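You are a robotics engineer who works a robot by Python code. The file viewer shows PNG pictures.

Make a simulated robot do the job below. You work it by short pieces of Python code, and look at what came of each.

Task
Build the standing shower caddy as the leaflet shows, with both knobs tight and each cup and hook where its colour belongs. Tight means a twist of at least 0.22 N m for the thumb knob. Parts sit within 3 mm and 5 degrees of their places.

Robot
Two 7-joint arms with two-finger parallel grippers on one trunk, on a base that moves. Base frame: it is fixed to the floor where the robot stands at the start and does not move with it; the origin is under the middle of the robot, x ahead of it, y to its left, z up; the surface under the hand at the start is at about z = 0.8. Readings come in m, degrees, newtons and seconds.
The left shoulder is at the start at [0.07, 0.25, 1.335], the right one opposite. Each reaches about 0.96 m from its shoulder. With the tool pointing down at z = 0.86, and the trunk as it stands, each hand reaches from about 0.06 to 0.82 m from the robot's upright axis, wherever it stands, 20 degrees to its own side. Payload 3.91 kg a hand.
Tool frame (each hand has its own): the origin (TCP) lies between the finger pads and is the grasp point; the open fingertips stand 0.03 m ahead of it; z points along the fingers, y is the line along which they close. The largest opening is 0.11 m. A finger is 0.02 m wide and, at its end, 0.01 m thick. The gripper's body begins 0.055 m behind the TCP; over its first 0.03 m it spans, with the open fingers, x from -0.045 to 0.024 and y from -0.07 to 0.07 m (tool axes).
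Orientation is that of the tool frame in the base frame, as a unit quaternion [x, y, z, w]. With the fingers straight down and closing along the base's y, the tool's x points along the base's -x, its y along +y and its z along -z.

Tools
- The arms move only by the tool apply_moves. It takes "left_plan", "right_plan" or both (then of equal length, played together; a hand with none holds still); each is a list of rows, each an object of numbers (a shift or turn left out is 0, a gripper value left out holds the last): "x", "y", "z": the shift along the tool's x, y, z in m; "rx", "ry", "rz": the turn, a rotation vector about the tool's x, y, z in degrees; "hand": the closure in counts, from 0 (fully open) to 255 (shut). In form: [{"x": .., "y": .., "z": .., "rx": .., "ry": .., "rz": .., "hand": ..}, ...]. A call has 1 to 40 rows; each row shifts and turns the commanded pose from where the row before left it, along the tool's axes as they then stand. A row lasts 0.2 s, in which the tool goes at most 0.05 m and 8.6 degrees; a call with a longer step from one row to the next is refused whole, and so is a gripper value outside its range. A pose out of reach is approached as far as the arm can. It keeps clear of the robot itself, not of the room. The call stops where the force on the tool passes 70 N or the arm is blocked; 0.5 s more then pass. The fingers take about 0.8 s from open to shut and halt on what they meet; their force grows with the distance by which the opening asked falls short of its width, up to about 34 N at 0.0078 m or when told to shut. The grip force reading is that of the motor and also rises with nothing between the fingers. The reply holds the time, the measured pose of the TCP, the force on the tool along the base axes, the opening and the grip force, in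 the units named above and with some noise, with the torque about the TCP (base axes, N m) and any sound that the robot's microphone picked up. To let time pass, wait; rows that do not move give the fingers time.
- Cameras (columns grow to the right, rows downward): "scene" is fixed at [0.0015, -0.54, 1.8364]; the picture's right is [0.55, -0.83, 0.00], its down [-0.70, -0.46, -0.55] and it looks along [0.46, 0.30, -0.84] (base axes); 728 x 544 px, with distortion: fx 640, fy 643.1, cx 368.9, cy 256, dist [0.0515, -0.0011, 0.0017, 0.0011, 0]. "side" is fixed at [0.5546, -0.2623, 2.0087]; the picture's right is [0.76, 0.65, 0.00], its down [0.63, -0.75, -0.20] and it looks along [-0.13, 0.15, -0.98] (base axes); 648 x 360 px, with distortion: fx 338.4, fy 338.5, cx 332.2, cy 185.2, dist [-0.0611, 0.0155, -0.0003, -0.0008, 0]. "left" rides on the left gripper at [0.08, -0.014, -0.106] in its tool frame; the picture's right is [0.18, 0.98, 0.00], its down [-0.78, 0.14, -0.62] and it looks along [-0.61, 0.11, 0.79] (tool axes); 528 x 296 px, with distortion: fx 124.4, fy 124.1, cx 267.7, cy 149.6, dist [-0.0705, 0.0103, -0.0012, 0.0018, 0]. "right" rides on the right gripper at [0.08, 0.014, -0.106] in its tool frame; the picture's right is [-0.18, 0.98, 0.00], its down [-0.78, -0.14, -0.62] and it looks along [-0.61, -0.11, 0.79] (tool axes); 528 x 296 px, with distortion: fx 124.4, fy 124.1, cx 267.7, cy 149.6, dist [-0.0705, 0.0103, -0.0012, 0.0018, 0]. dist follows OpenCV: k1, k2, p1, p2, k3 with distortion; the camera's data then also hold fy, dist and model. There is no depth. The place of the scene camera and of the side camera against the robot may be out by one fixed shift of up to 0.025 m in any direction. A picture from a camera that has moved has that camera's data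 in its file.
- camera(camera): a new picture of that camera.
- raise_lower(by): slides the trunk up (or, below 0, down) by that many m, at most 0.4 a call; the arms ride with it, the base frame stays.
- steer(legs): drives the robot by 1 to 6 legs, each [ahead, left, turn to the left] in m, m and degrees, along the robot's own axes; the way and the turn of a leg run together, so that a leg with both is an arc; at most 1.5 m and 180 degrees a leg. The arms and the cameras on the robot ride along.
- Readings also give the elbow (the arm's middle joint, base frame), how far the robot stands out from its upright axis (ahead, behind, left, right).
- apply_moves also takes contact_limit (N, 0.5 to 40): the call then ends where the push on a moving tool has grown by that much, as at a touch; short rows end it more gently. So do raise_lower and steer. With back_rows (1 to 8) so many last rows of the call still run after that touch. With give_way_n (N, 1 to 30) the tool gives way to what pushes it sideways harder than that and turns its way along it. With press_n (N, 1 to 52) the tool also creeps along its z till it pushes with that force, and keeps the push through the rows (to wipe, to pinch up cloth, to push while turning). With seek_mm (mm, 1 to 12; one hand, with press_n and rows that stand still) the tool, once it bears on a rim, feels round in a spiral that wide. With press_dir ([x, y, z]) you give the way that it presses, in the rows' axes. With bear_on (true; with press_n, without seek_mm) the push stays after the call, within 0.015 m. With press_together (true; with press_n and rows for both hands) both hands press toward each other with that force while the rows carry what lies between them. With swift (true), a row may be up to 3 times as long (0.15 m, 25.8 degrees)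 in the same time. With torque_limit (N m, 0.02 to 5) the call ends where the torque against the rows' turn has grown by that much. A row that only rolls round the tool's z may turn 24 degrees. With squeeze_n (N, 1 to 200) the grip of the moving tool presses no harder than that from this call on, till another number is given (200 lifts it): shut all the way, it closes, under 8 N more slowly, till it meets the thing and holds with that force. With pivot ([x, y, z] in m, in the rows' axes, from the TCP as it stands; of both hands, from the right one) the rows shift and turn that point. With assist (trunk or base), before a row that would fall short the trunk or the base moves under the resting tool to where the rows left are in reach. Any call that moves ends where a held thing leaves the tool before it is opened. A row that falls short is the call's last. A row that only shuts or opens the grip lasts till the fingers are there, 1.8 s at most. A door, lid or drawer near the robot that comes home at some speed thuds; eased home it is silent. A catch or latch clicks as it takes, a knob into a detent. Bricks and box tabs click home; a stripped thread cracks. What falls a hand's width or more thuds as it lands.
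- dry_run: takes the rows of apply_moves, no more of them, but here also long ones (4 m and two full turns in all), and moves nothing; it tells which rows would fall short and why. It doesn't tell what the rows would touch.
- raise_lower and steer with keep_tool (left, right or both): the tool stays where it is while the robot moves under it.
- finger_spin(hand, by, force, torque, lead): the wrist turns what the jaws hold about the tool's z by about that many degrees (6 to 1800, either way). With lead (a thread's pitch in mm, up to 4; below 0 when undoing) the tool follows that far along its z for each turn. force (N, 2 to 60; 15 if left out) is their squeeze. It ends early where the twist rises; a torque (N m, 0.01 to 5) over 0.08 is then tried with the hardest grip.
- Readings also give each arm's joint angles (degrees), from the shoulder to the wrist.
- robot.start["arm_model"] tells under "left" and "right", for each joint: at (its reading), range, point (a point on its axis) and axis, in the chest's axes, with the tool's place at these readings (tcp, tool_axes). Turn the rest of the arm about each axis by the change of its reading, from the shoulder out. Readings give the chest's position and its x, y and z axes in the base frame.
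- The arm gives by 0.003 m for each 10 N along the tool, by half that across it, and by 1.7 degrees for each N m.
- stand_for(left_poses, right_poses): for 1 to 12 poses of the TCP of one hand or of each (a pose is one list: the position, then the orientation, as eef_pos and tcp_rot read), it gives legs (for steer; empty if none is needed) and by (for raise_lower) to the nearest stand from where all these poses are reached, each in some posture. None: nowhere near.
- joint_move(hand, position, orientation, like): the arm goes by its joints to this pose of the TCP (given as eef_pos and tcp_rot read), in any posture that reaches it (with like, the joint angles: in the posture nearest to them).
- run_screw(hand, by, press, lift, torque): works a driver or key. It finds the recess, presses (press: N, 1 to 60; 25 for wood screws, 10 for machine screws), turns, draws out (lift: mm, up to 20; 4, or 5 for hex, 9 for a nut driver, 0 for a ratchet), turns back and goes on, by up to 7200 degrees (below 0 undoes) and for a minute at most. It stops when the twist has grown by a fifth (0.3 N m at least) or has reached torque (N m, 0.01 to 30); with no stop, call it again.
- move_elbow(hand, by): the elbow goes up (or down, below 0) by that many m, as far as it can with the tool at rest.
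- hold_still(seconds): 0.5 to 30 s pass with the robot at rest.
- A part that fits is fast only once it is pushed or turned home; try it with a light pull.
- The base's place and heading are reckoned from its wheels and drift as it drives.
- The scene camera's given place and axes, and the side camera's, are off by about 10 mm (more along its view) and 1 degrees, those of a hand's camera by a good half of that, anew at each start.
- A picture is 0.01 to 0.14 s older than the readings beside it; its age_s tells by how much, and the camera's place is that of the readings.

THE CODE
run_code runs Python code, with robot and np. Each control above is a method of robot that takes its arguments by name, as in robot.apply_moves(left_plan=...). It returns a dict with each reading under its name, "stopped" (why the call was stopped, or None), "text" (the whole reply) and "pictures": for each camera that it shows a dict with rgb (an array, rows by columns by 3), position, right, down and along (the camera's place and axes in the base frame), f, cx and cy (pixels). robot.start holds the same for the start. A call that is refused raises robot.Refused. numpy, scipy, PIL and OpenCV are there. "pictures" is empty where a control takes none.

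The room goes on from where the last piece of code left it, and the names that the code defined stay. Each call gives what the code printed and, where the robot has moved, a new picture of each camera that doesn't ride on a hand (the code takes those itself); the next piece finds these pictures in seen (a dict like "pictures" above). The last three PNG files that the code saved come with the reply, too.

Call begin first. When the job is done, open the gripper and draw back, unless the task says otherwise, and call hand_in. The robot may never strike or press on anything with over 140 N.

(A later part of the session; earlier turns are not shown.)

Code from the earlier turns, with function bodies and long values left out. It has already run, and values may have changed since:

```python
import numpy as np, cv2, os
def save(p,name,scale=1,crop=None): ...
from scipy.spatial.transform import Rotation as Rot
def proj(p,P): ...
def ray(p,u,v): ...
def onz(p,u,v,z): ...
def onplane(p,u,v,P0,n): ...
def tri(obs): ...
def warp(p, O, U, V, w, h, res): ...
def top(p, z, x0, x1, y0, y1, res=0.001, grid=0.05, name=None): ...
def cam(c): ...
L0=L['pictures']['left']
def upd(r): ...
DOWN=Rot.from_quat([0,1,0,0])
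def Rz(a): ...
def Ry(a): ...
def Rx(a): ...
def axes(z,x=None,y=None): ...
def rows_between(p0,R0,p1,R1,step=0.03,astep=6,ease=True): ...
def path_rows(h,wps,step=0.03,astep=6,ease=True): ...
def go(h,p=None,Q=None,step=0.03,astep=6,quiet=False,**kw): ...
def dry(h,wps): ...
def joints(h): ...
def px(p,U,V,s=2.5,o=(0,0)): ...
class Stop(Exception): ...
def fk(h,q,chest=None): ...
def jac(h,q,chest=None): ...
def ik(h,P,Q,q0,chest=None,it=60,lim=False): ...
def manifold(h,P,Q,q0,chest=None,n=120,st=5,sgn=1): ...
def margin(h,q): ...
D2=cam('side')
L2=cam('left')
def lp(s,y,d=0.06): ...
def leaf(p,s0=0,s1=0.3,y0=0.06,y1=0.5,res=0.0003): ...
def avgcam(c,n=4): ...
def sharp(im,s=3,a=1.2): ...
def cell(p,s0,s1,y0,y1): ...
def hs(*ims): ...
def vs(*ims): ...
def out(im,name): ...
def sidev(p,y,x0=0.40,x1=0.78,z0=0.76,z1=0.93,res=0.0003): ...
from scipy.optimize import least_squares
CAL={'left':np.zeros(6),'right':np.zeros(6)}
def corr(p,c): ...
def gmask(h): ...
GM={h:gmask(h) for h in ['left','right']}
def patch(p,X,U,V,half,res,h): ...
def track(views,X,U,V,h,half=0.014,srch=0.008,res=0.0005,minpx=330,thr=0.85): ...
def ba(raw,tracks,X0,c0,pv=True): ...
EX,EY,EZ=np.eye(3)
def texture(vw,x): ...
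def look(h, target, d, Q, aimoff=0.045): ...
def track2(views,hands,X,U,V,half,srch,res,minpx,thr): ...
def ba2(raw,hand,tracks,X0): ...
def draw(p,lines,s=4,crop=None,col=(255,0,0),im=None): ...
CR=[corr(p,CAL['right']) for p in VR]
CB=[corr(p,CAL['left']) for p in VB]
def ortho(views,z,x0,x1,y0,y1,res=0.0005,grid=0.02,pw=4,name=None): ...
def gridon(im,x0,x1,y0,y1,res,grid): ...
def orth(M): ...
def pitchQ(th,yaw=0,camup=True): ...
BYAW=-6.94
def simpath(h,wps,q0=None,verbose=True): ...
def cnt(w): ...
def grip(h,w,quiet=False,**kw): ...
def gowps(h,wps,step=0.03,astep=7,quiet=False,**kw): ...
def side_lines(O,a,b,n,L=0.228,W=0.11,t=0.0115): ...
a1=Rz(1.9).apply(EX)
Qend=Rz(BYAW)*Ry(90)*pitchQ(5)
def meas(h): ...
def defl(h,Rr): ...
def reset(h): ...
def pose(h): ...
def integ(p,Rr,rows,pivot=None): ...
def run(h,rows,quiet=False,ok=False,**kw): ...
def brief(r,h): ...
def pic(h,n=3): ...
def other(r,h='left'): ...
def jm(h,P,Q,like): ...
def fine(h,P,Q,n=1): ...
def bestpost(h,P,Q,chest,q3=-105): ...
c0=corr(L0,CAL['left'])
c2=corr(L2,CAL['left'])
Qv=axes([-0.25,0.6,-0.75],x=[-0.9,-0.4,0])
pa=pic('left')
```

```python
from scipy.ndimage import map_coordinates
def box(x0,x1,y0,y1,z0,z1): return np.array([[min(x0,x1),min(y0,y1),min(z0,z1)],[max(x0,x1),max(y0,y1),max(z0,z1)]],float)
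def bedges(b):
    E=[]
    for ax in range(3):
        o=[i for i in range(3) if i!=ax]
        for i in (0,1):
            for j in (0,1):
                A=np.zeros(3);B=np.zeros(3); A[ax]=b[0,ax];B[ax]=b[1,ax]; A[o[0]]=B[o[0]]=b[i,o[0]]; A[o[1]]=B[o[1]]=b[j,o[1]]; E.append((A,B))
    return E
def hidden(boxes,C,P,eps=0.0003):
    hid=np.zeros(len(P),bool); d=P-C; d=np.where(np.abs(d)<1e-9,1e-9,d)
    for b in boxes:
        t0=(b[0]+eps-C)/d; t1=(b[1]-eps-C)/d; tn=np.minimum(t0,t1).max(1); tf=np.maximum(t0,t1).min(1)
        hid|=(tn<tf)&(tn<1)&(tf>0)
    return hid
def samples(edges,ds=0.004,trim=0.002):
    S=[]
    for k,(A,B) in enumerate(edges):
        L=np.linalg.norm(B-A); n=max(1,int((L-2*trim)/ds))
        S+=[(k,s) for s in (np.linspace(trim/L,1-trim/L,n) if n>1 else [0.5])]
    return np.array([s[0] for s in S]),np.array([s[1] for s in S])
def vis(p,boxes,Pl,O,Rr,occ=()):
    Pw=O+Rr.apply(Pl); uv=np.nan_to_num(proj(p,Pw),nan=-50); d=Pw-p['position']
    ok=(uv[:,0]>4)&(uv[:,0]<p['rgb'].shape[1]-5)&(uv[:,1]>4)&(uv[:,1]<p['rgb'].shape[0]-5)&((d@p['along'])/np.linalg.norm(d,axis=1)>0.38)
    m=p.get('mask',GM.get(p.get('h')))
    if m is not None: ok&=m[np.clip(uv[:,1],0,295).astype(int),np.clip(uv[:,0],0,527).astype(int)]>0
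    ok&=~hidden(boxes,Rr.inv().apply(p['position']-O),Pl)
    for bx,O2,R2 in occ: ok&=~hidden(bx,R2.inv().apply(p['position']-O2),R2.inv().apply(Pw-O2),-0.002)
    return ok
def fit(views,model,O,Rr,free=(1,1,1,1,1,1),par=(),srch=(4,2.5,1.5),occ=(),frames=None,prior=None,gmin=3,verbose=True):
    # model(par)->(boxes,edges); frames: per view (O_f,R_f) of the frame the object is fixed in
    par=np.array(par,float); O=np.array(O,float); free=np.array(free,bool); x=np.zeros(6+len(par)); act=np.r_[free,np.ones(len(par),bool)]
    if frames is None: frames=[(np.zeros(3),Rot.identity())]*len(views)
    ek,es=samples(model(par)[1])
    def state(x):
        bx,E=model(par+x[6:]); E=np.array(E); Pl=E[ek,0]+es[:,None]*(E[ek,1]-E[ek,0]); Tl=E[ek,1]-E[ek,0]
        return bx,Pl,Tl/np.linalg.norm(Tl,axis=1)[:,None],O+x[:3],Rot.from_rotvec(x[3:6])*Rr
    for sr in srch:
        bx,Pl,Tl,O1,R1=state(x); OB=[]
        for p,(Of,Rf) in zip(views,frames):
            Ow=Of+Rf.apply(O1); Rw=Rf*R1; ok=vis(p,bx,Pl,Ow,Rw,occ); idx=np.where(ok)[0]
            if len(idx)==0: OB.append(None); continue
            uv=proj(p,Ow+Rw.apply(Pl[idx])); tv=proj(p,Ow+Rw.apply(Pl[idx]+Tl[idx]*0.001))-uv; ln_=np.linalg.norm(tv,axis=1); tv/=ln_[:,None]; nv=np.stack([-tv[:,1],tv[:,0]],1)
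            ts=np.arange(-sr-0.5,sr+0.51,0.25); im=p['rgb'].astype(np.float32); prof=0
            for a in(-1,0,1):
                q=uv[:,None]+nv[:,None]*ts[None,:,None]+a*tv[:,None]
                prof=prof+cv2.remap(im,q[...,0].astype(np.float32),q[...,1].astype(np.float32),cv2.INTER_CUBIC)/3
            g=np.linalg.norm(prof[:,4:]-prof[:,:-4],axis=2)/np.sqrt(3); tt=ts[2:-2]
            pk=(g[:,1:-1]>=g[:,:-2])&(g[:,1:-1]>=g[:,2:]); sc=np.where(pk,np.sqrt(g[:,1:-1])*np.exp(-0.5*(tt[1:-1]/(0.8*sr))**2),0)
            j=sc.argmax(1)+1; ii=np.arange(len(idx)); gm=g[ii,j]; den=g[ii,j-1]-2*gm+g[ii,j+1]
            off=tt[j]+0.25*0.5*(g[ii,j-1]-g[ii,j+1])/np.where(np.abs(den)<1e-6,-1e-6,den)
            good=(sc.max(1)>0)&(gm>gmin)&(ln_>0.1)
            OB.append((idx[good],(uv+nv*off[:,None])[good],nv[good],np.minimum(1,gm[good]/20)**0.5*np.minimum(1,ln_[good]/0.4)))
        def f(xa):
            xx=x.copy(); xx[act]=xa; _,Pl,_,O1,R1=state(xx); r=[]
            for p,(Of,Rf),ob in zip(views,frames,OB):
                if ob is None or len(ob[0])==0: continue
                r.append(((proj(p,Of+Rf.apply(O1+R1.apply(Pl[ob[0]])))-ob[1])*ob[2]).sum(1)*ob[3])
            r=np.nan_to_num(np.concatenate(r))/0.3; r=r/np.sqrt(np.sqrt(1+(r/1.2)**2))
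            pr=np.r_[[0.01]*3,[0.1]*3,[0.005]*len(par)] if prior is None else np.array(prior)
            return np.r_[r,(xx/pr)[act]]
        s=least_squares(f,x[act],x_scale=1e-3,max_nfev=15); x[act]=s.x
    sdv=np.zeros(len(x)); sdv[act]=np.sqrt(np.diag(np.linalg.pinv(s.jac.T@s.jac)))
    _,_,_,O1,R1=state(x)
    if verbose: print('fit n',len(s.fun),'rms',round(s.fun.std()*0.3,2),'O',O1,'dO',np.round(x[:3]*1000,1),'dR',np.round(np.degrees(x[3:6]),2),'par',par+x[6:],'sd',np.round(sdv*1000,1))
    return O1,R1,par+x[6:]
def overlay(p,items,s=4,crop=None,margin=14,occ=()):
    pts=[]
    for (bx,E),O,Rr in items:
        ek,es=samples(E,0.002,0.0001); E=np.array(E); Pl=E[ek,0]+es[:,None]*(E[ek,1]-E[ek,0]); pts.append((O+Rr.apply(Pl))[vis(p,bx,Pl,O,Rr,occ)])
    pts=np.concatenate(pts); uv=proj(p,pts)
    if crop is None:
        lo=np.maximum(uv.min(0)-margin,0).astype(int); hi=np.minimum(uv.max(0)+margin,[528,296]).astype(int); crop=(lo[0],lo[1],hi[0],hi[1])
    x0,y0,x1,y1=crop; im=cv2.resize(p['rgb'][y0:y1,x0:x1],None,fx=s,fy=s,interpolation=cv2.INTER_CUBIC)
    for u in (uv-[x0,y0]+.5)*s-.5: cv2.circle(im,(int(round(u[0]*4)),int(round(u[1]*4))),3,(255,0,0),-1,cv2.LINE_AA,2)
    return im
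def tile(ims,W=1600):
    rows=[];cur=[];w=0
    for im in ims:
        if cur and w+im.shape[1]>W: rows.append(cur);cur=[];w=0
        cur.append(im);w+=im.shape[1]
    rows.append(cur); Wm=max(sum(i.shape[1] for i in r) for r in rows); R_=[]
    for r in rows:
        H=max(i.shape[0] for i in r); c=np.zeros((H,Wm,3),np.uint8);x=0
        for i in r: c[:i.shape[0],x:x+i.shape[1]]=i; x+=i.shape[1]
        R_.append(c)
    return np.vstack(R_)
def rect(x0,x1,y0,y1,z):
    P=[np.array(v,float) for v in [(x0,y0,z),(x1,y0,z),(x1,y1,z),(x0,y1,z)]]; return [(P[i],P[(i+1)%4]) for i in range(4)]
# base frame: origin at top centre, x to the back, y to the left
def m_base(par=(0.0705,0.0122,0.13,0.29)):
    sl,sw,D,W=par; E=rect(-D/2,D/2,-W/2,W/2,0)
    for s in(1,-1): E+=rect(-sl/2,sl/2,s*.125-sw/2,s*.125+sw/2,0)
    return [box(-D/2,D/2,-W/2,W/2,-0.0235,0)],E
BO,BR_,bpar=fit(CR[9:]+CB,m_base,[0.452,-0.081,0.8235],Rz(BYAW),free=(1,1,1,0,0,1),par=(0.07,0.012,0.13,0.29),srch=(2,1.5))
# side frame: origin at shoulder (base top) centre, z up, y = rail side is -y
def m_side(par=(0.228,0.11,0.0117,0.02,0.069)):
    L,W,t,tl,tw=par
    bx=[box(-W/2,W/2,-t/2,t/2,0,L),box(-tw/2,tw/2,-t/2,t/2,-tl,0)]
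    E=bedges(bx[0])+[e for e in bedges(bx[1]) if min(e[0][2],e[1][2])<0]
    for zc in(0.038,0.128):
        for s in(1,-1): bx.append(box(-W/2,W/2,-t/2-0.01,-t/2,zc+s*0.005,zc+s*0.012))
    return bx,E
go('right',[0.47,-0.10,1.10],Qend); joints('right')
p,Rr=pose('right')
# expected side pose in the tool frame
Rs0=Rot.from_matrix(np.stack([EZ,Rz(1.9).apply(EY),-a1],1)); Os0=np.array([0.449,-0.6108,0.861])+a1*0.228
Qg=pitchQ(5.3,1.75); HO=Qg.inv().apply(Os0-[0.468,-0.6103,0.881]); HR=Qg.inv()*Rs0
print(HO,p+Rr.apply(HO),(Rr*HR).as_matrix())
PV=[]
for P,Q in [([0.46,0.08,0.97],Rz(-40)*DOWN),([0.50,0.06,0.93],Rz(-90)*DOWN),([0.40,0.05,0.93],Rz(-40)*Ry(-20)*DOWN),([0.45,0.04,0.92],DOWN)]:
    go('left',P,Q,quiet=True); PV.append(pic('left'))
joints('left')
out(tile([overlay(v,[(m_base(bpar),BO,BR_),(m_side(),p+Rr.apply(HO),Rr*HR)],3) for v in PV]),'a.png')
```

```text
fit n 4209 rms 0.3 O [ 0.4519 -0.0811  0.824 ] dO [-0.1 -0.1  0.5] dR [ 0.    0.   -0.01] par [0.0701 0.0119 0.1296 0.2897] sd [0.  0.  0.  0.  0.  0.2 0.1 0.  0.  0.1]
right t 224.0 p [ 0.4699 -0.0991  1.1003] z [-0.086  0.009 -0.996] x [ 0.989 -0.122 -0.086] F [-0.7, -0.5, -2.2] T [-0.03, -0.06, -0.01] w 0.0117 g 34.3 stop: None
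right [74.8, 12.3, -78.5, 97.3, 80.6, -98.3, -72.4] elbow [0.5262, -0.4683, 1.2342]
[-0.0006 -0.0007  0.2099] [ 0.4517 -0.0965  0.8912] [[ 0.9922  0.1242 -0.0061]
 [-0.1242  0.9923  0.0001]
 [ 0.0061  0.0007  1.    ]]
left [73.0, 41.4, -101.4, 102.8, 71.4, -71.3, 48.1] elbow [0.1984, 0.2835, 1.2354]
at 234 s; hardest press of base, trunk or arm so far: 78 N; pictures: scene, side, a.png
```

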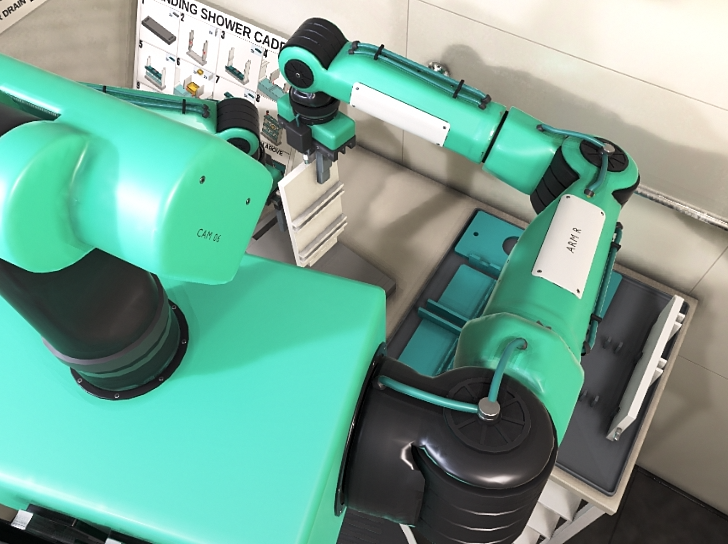

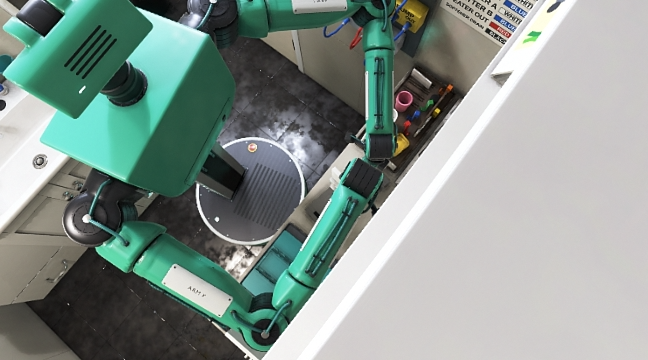

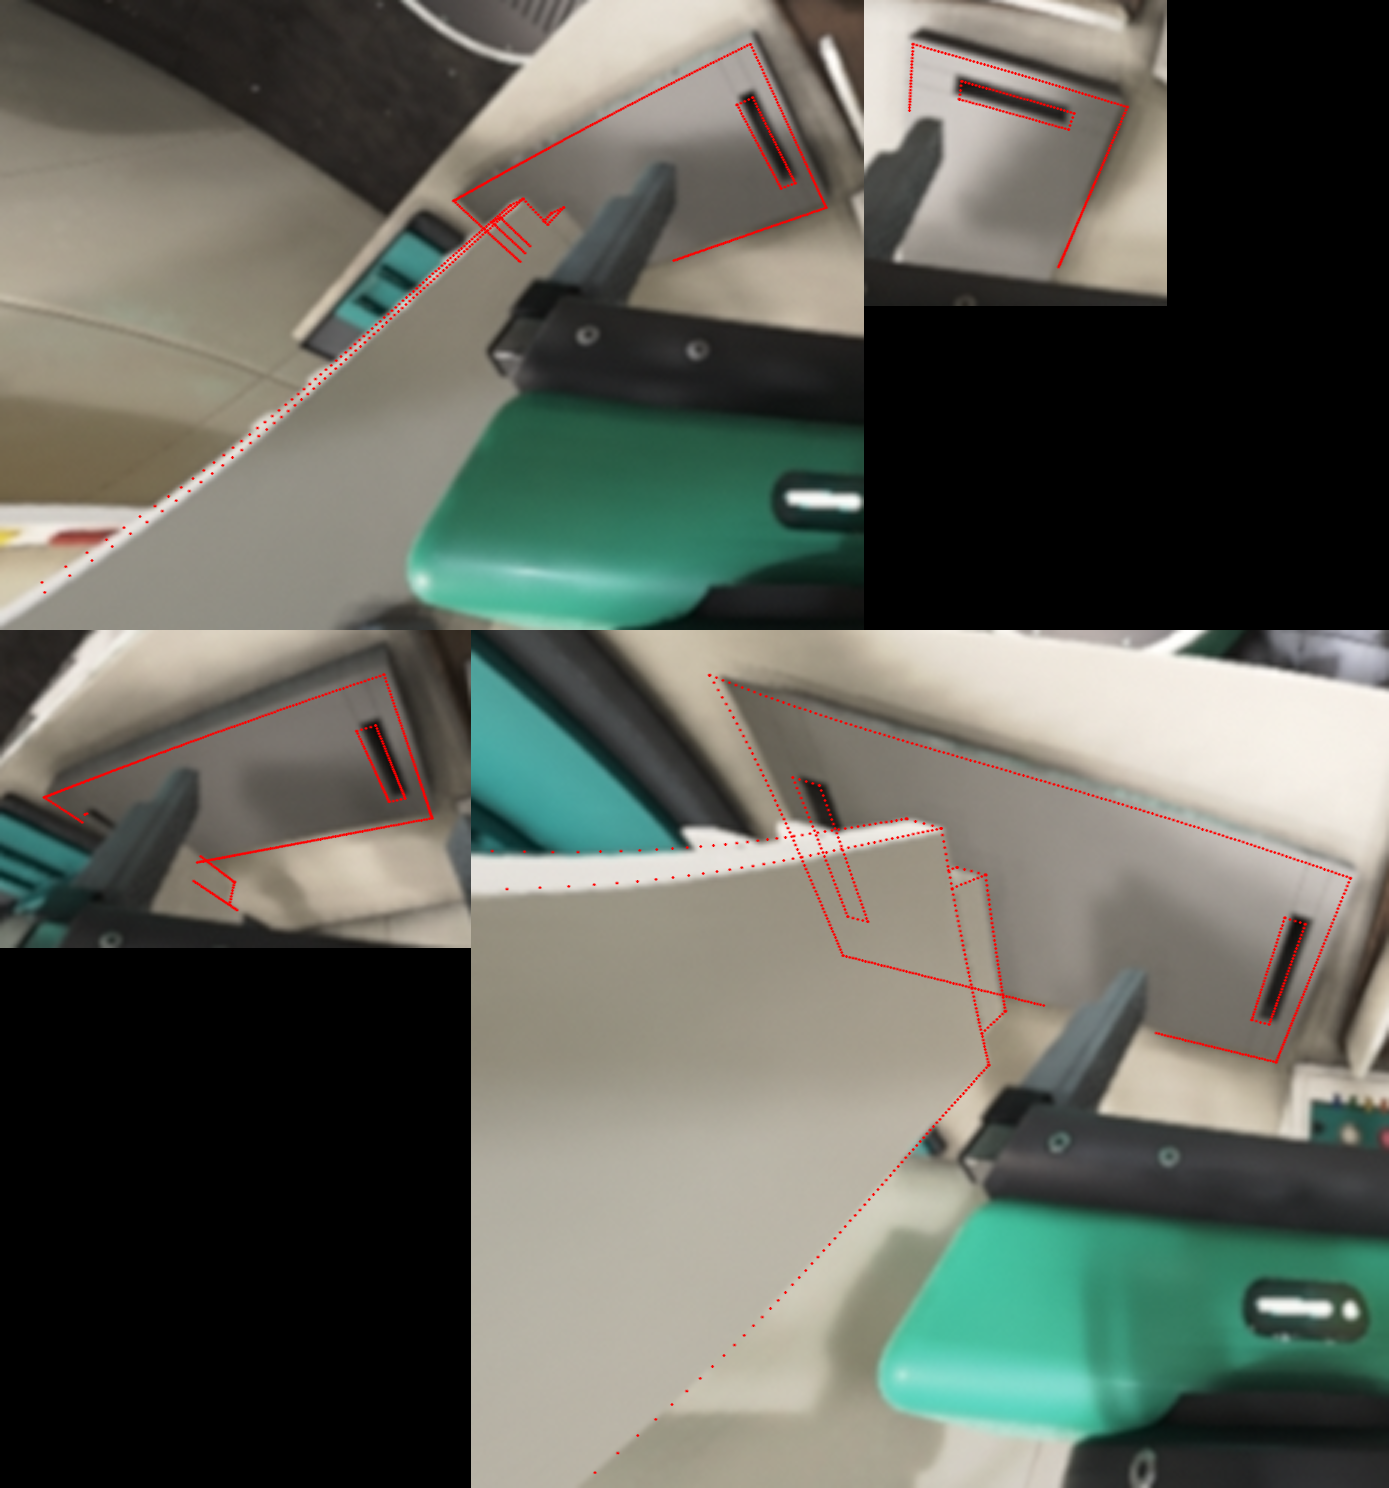

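```python
for P,Q in [([0.41,0.04,0.90],DOWN),([0.47,0.045,0.89],Rz(15)*DOWN)]:
    go('left',P,Q,quiet=True); PV.append(pic('left'))
pr=pic('right'); p,Rr=pr['tp'],pr['tR']
occ=[(m_side()[0],p+Rr.apply(HO),Rr*HR)]
mb=lambda par=():m_base(bpar)
BO,BR_,_=fit(PV+[pr],mb,BO+[-0.003,0.004,0],BR_,free=(1,1,1,0,0,1),occ=occ,srch=(4,2,1.5))
SO,SR,spar=fit([PV[0],PV[3],PV[4],PV[5],pr],m_side,p+Rr.apply(HO),Rr*HR,par=(0.228,0.11,0.0117,0.02,0.069),prior=[.005]*3+[.03]*3+[.0005,.001,.0005,.003,.002],gmin=2)
print(np.degrees(BR_.as_rotvec()),np.degrees(SR.as_rotvec()))
out(tile([overlay(v,[(m_base(bpar),BO,BR_),(m_side(spar),SO,SR)],4,crop=c) for v,c in [(PV[3],(40,10,230,170)),(PV[4],(40,10,230,170)),(PV[5],(20,10,230,170)),(pr,(200,20,360,170))]]),'a.png')
```

```text
fit n 1155 rms 0.27 O [ 0.449  -0.0767  0.8244] dO [0.1 0.4 0.4] dR [0.   0.   0.24] par [] sd [0.1 0.  0.1 0.  0.  0.5]
fit n 522 rms 0.27 O [ 0.4519 -0.0958  0.8915] dO [0.3 0.7 0.3] dR [ 0.05 -0.01 -0.39] par [0.2281 0.1099 0.0119 0.0171 0.0699] sd [0.1 0.2 0.2 0.8 0.7 1.3 0.4 0.2 0.1 0.1 0.3]
[ 0.     0.    -6.711] [ 0.0779 -0.3603 -7.5033]
at 237 s; hardest press of base, trunk or arm so far: 78 N; pictures: scene, side, a.png
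```

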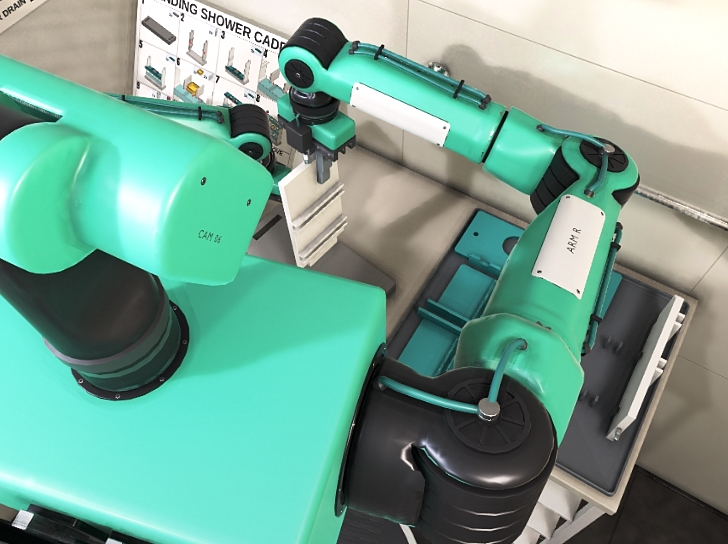

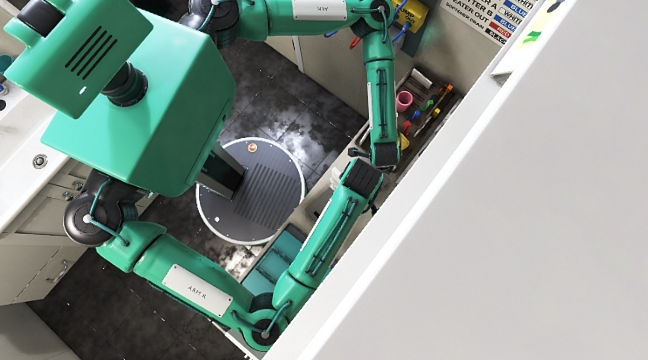

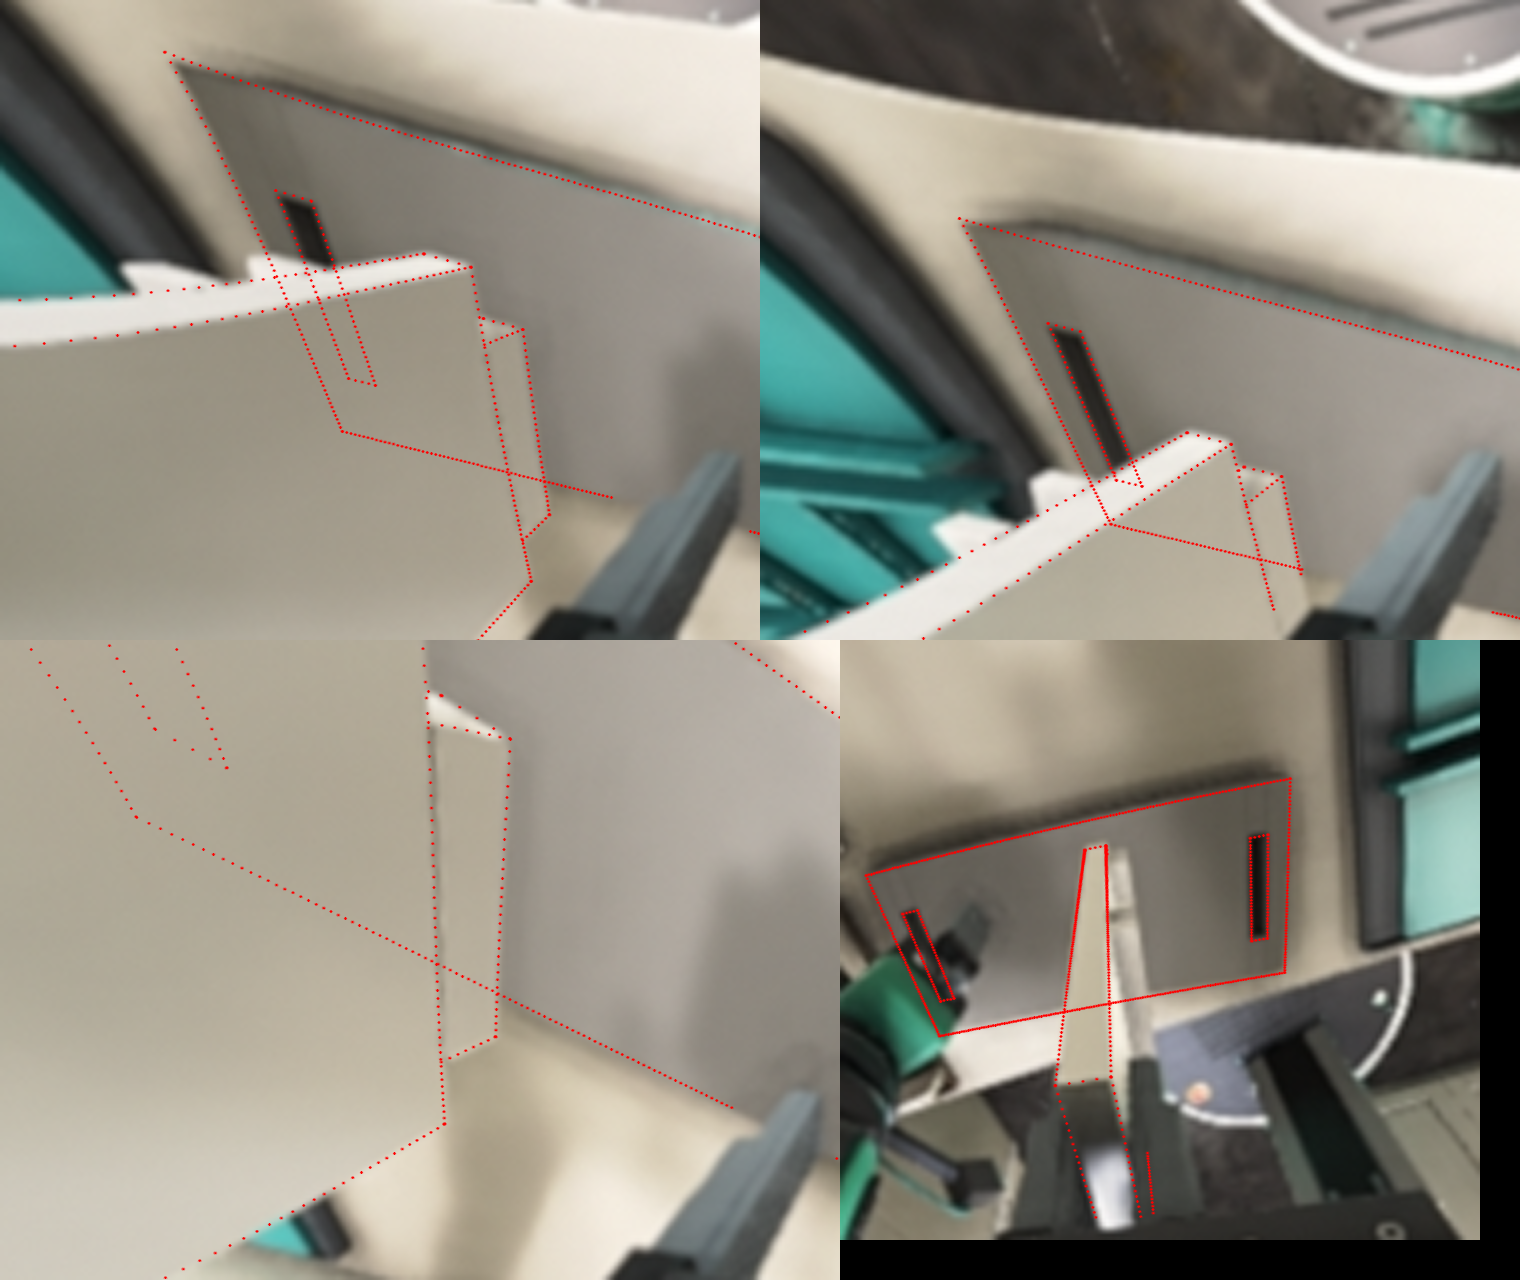

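```python
HO=Rr.inv().apply(SO-p); HR=Rr.inv()*SR; print(HO)
def toolfor(O,Robj,HO,HR):
    Q=Robj*HR.inv(); return np.array(O)-Q.apply(HO),Q
def B(v): return BO+BR_.apply(np.array(v,float))
go('left',[0.47,0.05,1.0],DOWN,quiet=True)
go('left',[0.47,0.24,1.0],DOWN,quiet=True)
go('left',[0.47,0.235,0.965],DOWN,quiet=True); joints('left')
P,Q=toolfor(B([0,0.125,0.06]),BR_,HO,HR); dry('right',[(P,Q)])
go('right',P,Q,step=0.02,quiet=True)
P,Q=toolfor(B([0,0.125,0.026]),BR_,HO,HR)
go('right',P,Q,step=0.01); print(fine('right',P,Q)); joints('right')
pl=pic('left'); pr=pic('right'); p,Rr=pr['tp'],pr['tR']
ms=lambda par=():m_side(spar)
occ=[(ms()[0],p+Rr.apply(HO),Rr*HR)]
for v in (pl,pr):
    b1,r1,_=fit([v],mb,BO,BR_,free=(1,1,0,0,0,0),occ=occ,srch=(2,1.5))
    s1,r2,_=fit([v],ms,p+Rr.apply(HO),Rr*HR,free=(1,1,0,0,0,0),srch=(2,1.5),prior=[.002]*3+[.01]*3)
    print(' rel',BR_.inv().apply(s1-b1))
out(tile([overlay(v,[(mb(),BO,BR_),(ms(),p+Rr.apply(HO),Rr*HR)],6,crop=c,occ=occ) for v,c in [(pl,(100,10,240,130)),(pr,(220,30,340,150))]]),'a.png')
```

```text
[-0.0005 -0.0014  0.2096]
left [76.5, 54.2, -96.7, 89.1, 81.8, -72.2, 19.4] elbow [0.1279, 0.3292, 1.2769]
every row is in reach
right t 245.9 p [0.4844 0.0453 1.0592] z [-0.092  0.003 -0.996] x [ 0.989 -0.112 -0.092] F [0.0, 0.1, -2.5] T [-0.02, -0.04, 0.03] w 0.0117 g 33.9 stop: None
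(array([ 0.2, -0. , -0.6]), array([-0.12, -0.05, -0.18]))
right [74.3, -8.5, -80.9, 66.0, 76.2, -93.4, -83.0] elbow [0.4785, -0.3286, 1.2287]
fit n 94 rms 0.26 O [ 0.4483 -0.0765  0.8244] dO [-0.7  0.2  0. ] dR [0. 0. 0.] par [] sd [0.1 0.1 0.  0.  0.  0. ]
fit n 151 rms 0.25 O [0.4633 0.0466 0.8498] dO [-0.7 -0.5  0. ] dR [0. 0. 0.] par [] sd [0.  0.1 0.  0.  0.  0. ]
 rel [0.0005 0.124  0.0254]
fit n 208 rms 0.17 O [ 0.4511 -0.0763  0.8244] dO [2.1 0.4 0. ] dR [0. 0. 0.] par [] sd [0.1 0.1 0.  0.  0.  0. ]
fit n 138 rms 0.2 O [0.4639 0.0472 0.8498] dO [-0.1  0.1  0. ] dR [0. 0. 0.] par [] sd [0.3 0.1 0.  0.  0.  0. ]
 rel [-0.0017  0.1241  0.0254]
at 247 s; hardest press of base, trunk or arm so far: 78 N; pictures: scene, side, a.png
```

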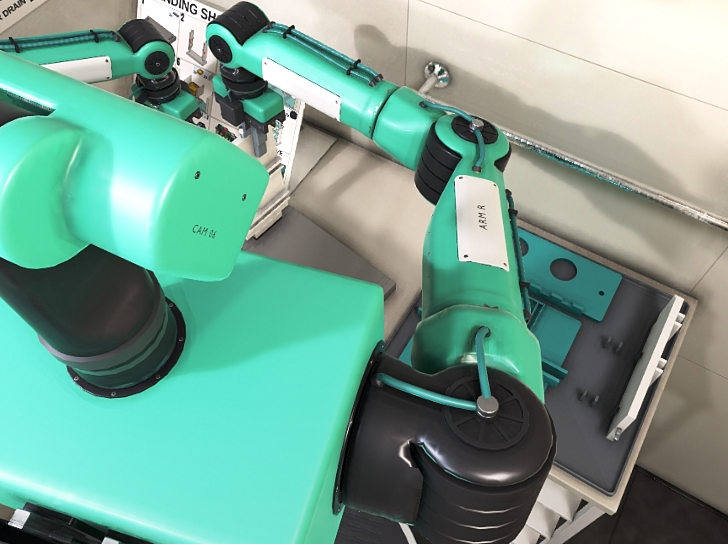

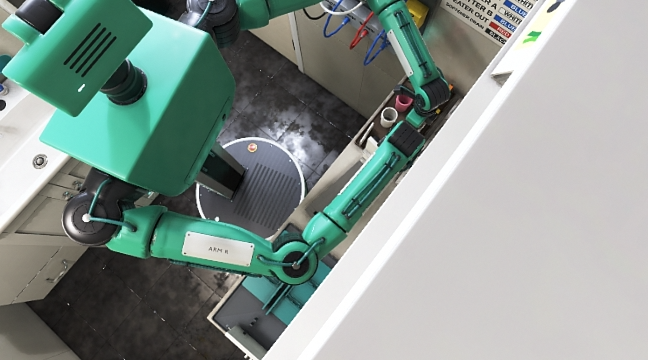

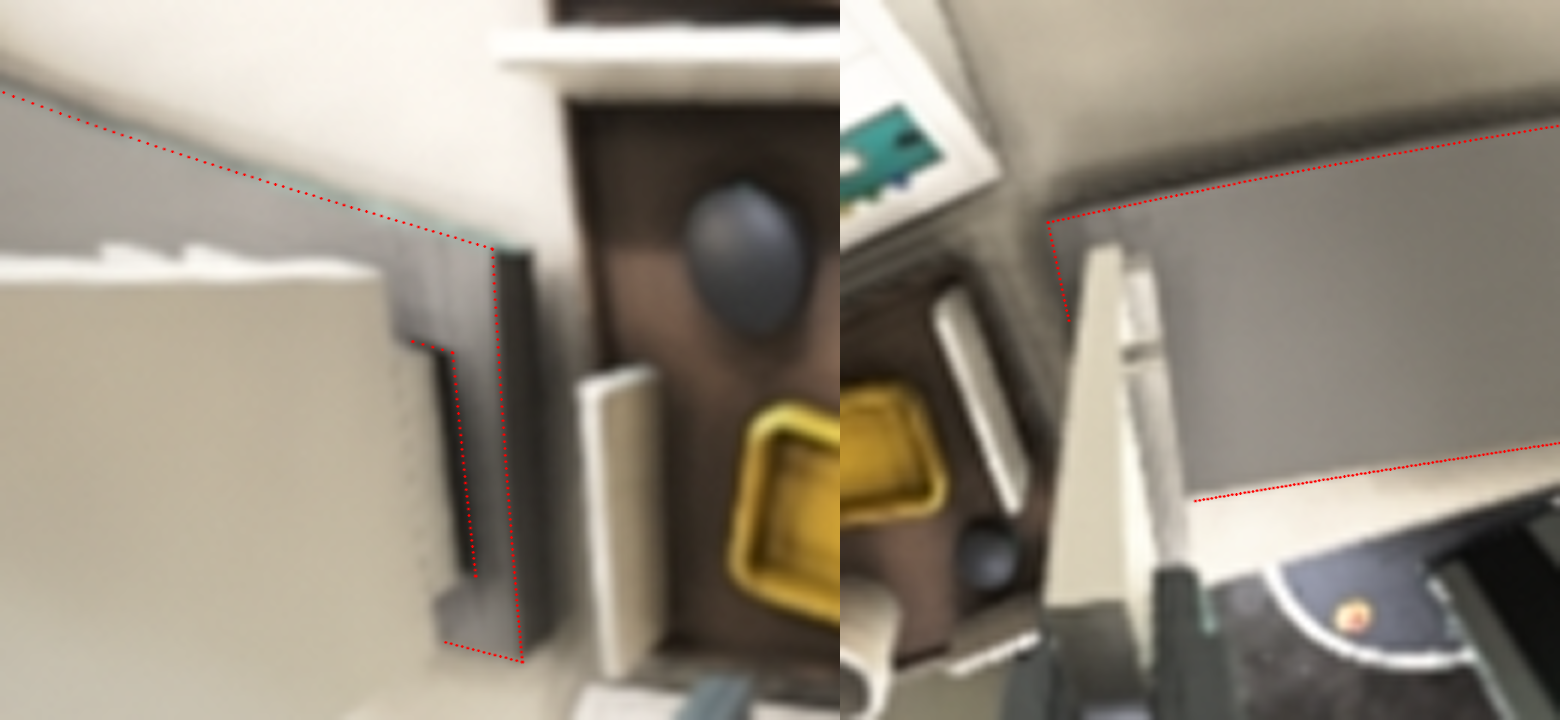

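```python
def shift(h,d,step=0.004,quiet=False,tail=2,**kw):
    p,Rr=pose(h); return run(h,rows_between(p,Rr,p+np.array(d,float),Rr,step,3,ease=False)+[{}]*tail,quiet,**kw)
def held(h): 
    p,Rr=pose(h); return p+Rr.apply(HO),Rr*HR
def inB(P): return BR_.inv().apply(np.array(P)-BO)
shift('right',BR_.apply([-0.0001,0.0009,0]),quiet=True)
r=shift('right',[0,0,-0.027],step=0.002,contact_limit=6)
print(inB(held('right')[0]))
```

```text
right t 251.0 p [0.484  0.0439 1.0353] z [-0.092  0.009 -0.996] x [ 0.99  -0.106 -0.092] F [-0.4, 0.3, -2.7] T [0.18, -0.04, -0.02] w 0.0117 g 33.8 stop: stopped in row 16 (right hand): the force on the tool changed by as much as was asked; the commanded pose now lies on the row's line, as far along as the tool got
[0.0008 0.1255 0.0022]
at 251 s; hardest press of base, trunk or arm so far: 78 N; pictures: scene, side
```

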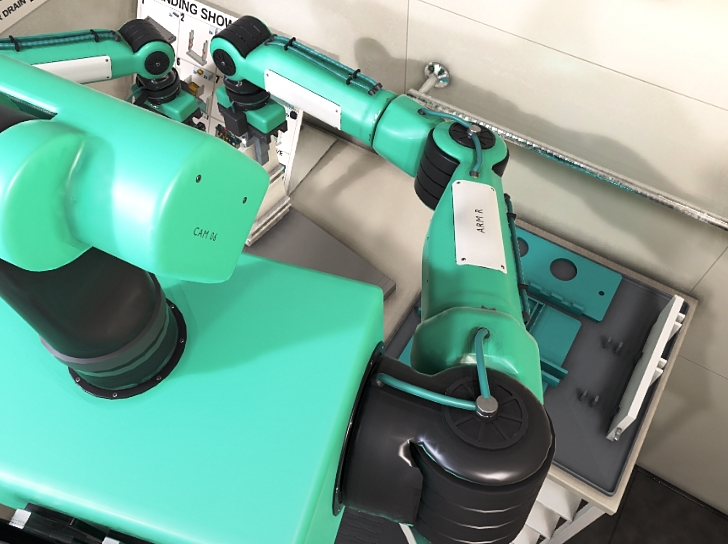

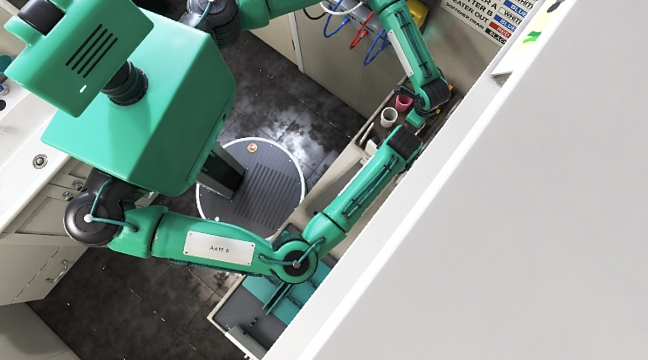

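```python
def stepin(h,d,n,fmax,ax=EZ):
    for i in range(n):
        r=shift(h,d,quiet=True,tail=3); F=np.array(r[h+'_wrist_force']); pm,Rm=meas(h)
        ex=[l for l in r['text'].split('\n') if any(k in l.lower() for k in('click','sound','snap','thud','heard','crack'))]
        print(np.round(inB(pm+Rm.apply(HO))*1000,1),'F',F,'T',r[h+'_ft_torque'],ex)
        if abs(F@ax)>fmax: break
    return r
r=stepin('right',[0,0,-0.001],12,24)
```

```text
[  0.5 125.6   1.8] F [ 0.3 -0.3 -0.8] T [0.06, 0.05, -0.01] []
[  0.5 125.5   1.7] F [0.1 1.4 3.3] T [0.09, 0.05, -0.04] []
[  0.4 125.6   1.8] F [-0.4  0.5  4.7] T [0.06, 0.08, -0.03] []
[  0.5 125.5   1.7] F [0.9 0.3 6.3] T [0.09, 0.09, -0.02] []
[  0.4 125.7   1.8] F [1.4 0.  9. ] T [0.01, 0.09, -0.04] []
[  0.4 125.7   1.7] F [ 2.5  0.1 11.5] T [0.04, 0.07, 0.0] []
[  0.4 125.6   1.7] F [ 1.5 -0.3 13.8] T [0.05, 0.08, -0.05] []
[  0.4 125.7   1.7] F [ 1.2 -0.2 14.6] T [0.03, 0.09, -0.05] []
[  0.4 125.7   1.7] F [ 0.5 -0.2 17.4] T [0.01, 0.09, -0.05] []
[  0.4 125.7   1.7] F [ 1.4  0.6 19.6] T [0.0, 0.13, -0.02] []
[  0.4 125.7   1.8] F [-1.2 -1.1 21.3] T [-0.09, 0.11, -0.06] []
[  0.4 125.7   1.7] F [ 1.6 -1.4 24.5] T [-0.05, 0.14, -0.04] []
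at 262 s; hardest press of base, trunk or arm so far: 78 N; pictures: scene, side
```

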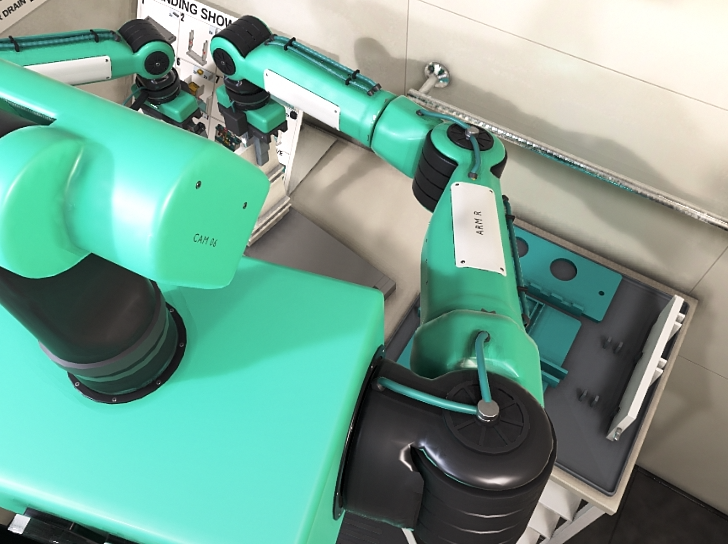

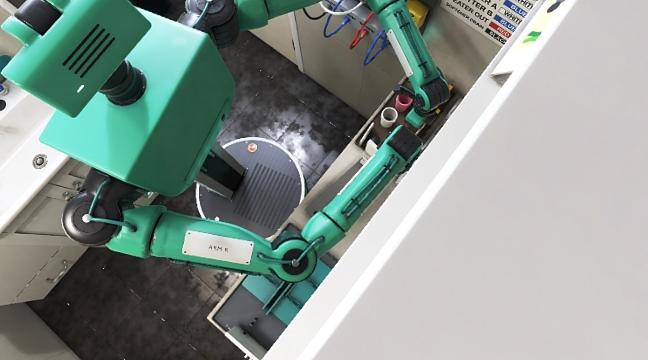

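```python
r=shift('right',[0,0,0.009],step=0.003,tail=3)
pl=pic('left'); pr=pic('right')
go('left',[0.43,0.235,0.965],Rz(-10)*DOWN,quiet=True); pl2=pic('left')
b1,r1,_=fit([pl,pl2],mb,BO,BR_,free=(1,1,1,0,0,0),occ=[(ms()[0],B([0,.125,0]),BR_)],srch=(2,1.5),prior=[.001]*3+[.01]*3)
def m_side_in(par=()):
    bx,E=m_side(spar); return bx,E[:12]
s1,r2,_=fit([pl,pl2,pr],m_side_in,B([0,.125,0.001]),BR_,srch=(2,1.5),prior=[.001,.001,.003]+[.01]*3)
print(BR_.inv().apply(s1-b1))
out(tile([draw(v,[],8,c) for v,c in [(pl,(130,30,220,130)),(pl2,(130,50,220,150))]]+[overlay(v,[(m_side_in(),B([0,.125,0]),BR_)],8,crop=c) for v,c in [(pl,(130,30,220,130)),(pl2,(130,50,220,150))]]),'a.png')
```

```text
right t 263.0 p [0.4839 0.0451 1.0345] z [-0.094  0.009 -0.996] x [ 0.99  -0.104 -0.094] F [0.5, 0.5, 3.8] T [0.12, 0.08, 0.0] w 0.0117 g 34.0 stop: None
fit n 222 rms 0.3 O [ 0.4478 -0.0754  0.8253] dO [-1.2  1.3  0.8] dR [0. 0. 0.] par [] sd [0.1 0.2 0.2 0.  0.  0. ]
fit n 437 rms 0.25 O [0.4636 0.0478 0.8254] dO [0.  0.4 0. ] dR [-0.08  0.12 -0.11] par [] sd [0.1 0.1 0.1 0.7 0.6 1.3]
[0.0013 0.1242 0.0002]
at 264 s; hardest press of base, trunk or arm so far: 78 N; pictures: scene, side, a.png
```

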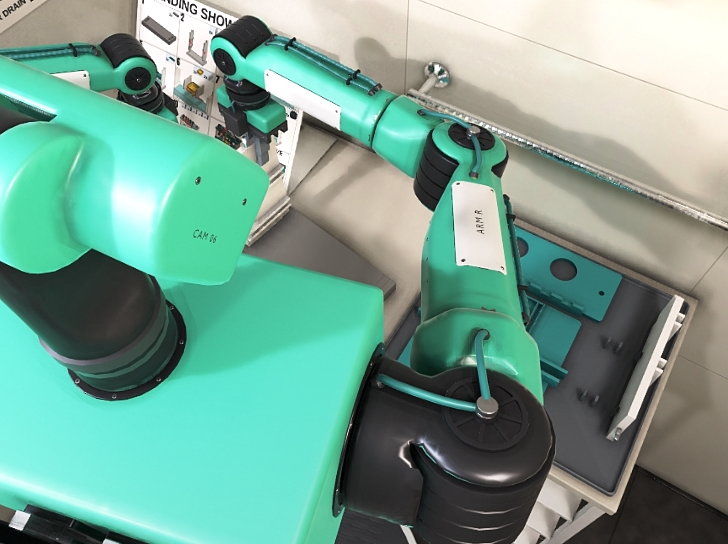

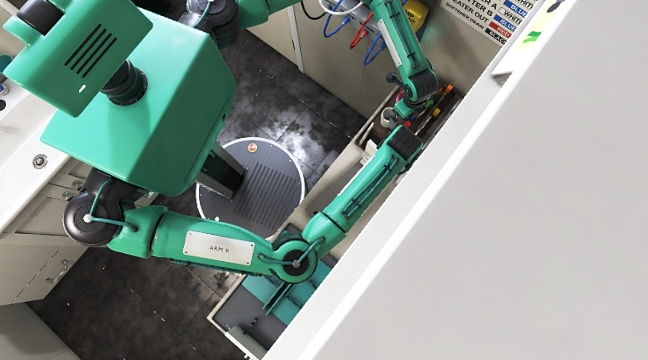

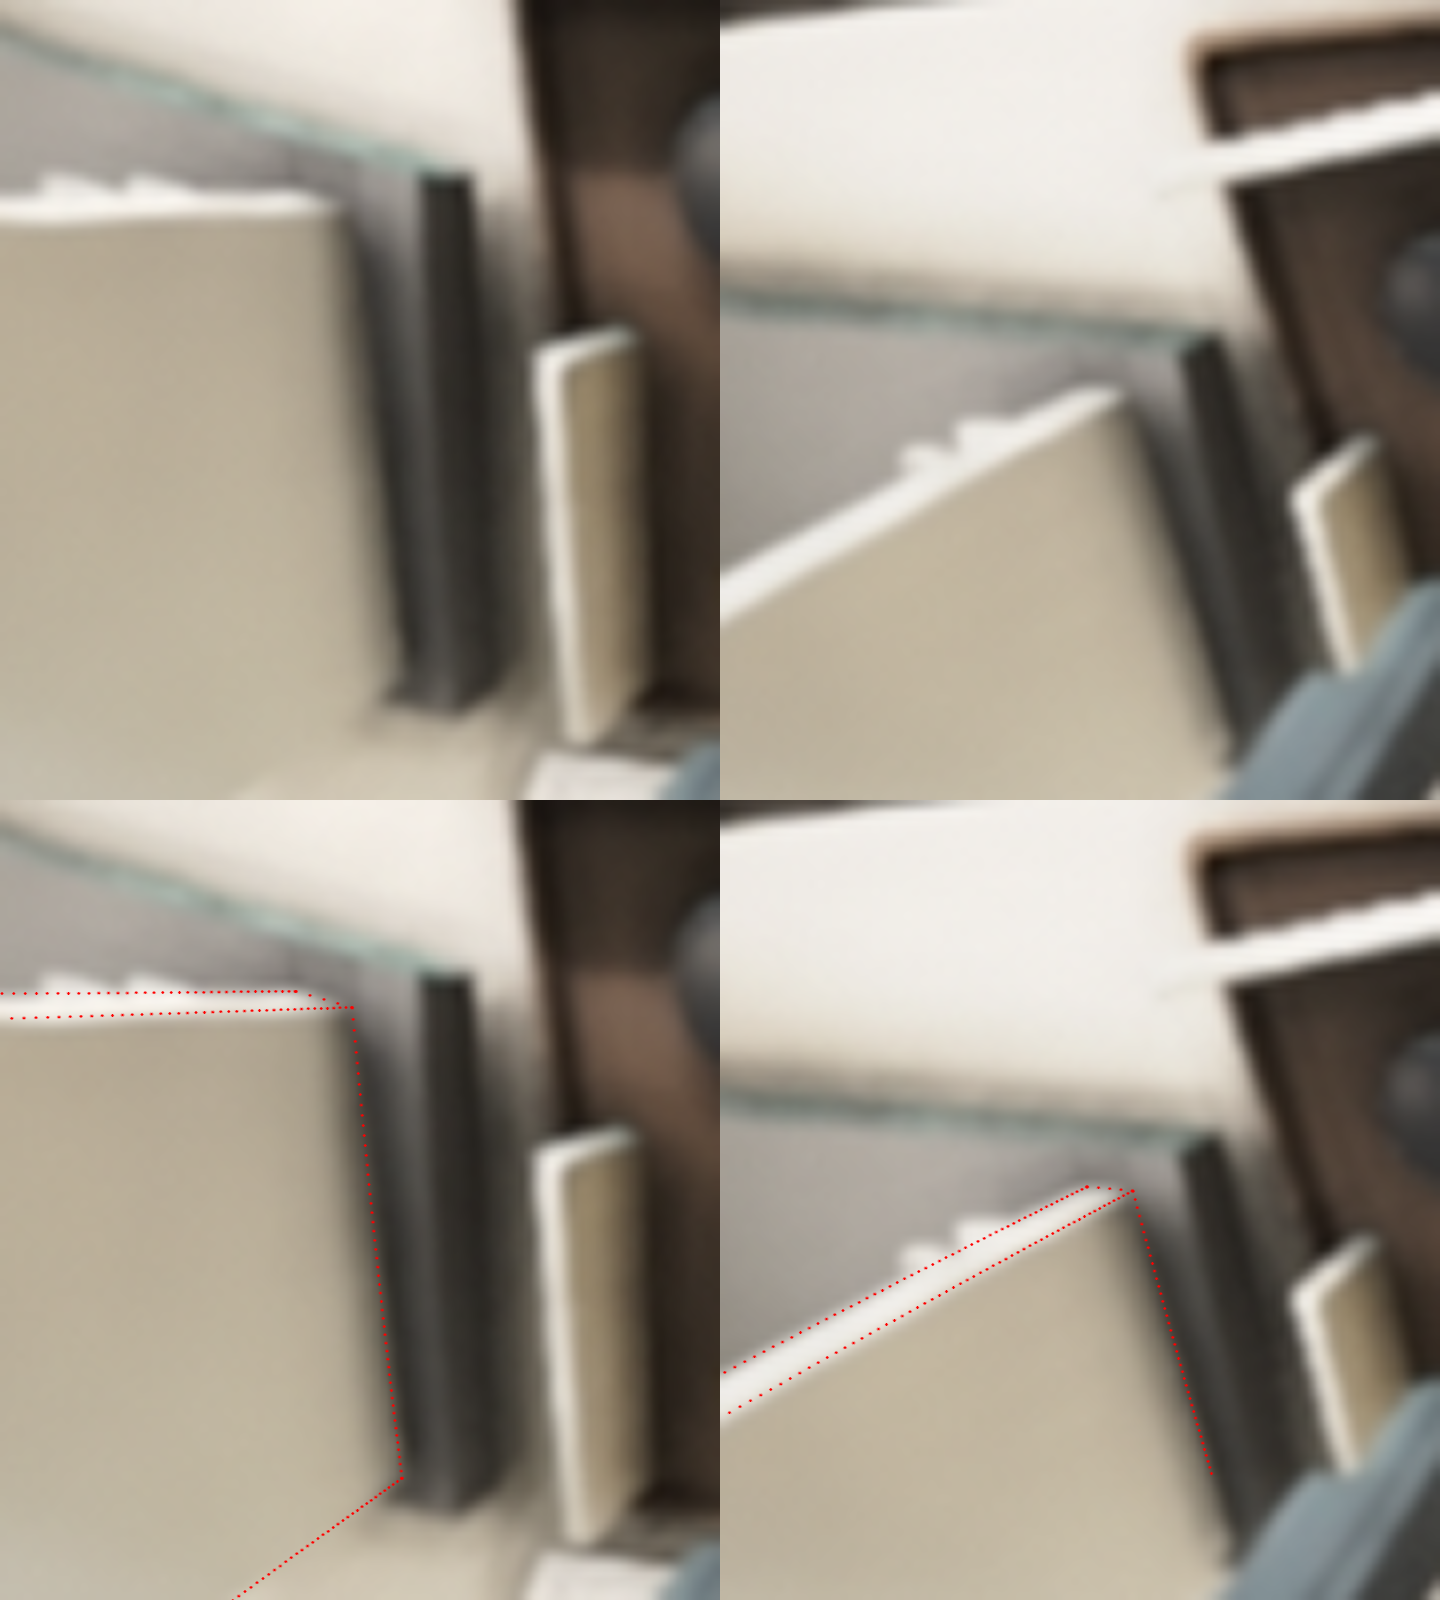

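```python
r=stepin('right',[0,0,0.0015],4,6)
r=stepin('right',[0,0,-0.0015],8,8)
```

```text
[  0.3 125.6   1.7] F [1.2 0.8 3.3] T [0.12, 0.08, -0.04] []
[  0.6 125.8   2. ] F [-0.1  0.1 -2.6] T [0.09, -0.03, -0.04] []
  (off the plan by mm [ 1.1  0.7 -3.1] )
[  1.  125.9   2.4] F [ 0.3  0.2 -2.5] T [0.08, 0.05, -0.04] []
[  0.4 126.5   4.4] F [-0.4  0.3 -2. ] T [0.1, -0.02, -0.03] []
[ -0.2 126.4   3.9] F [-0.2  0.7 -2. ] T [0.11, -0.01, -0.03] []
[  0.1 125.7   2.2] F [ 0.5  1.7 -1.3] T [0.12, 0.03, -0.01] []
[  0.  125.7   2.1] F [1.2 0.1 2.9] T [0.17, 0.04, -0.04] []
[  0.  125.8   2.1] F [-0.6  0.   4.7] T [0.09, 0.06, -0.03] []
[  0.1 125.8   2.1] F [ 2.4 -0.3 10.3] T [0.0, 0.06, -0.04] []
at 272 s; hardest press of base, trunk or arm so far: 78 N; pictures: scene, side
```

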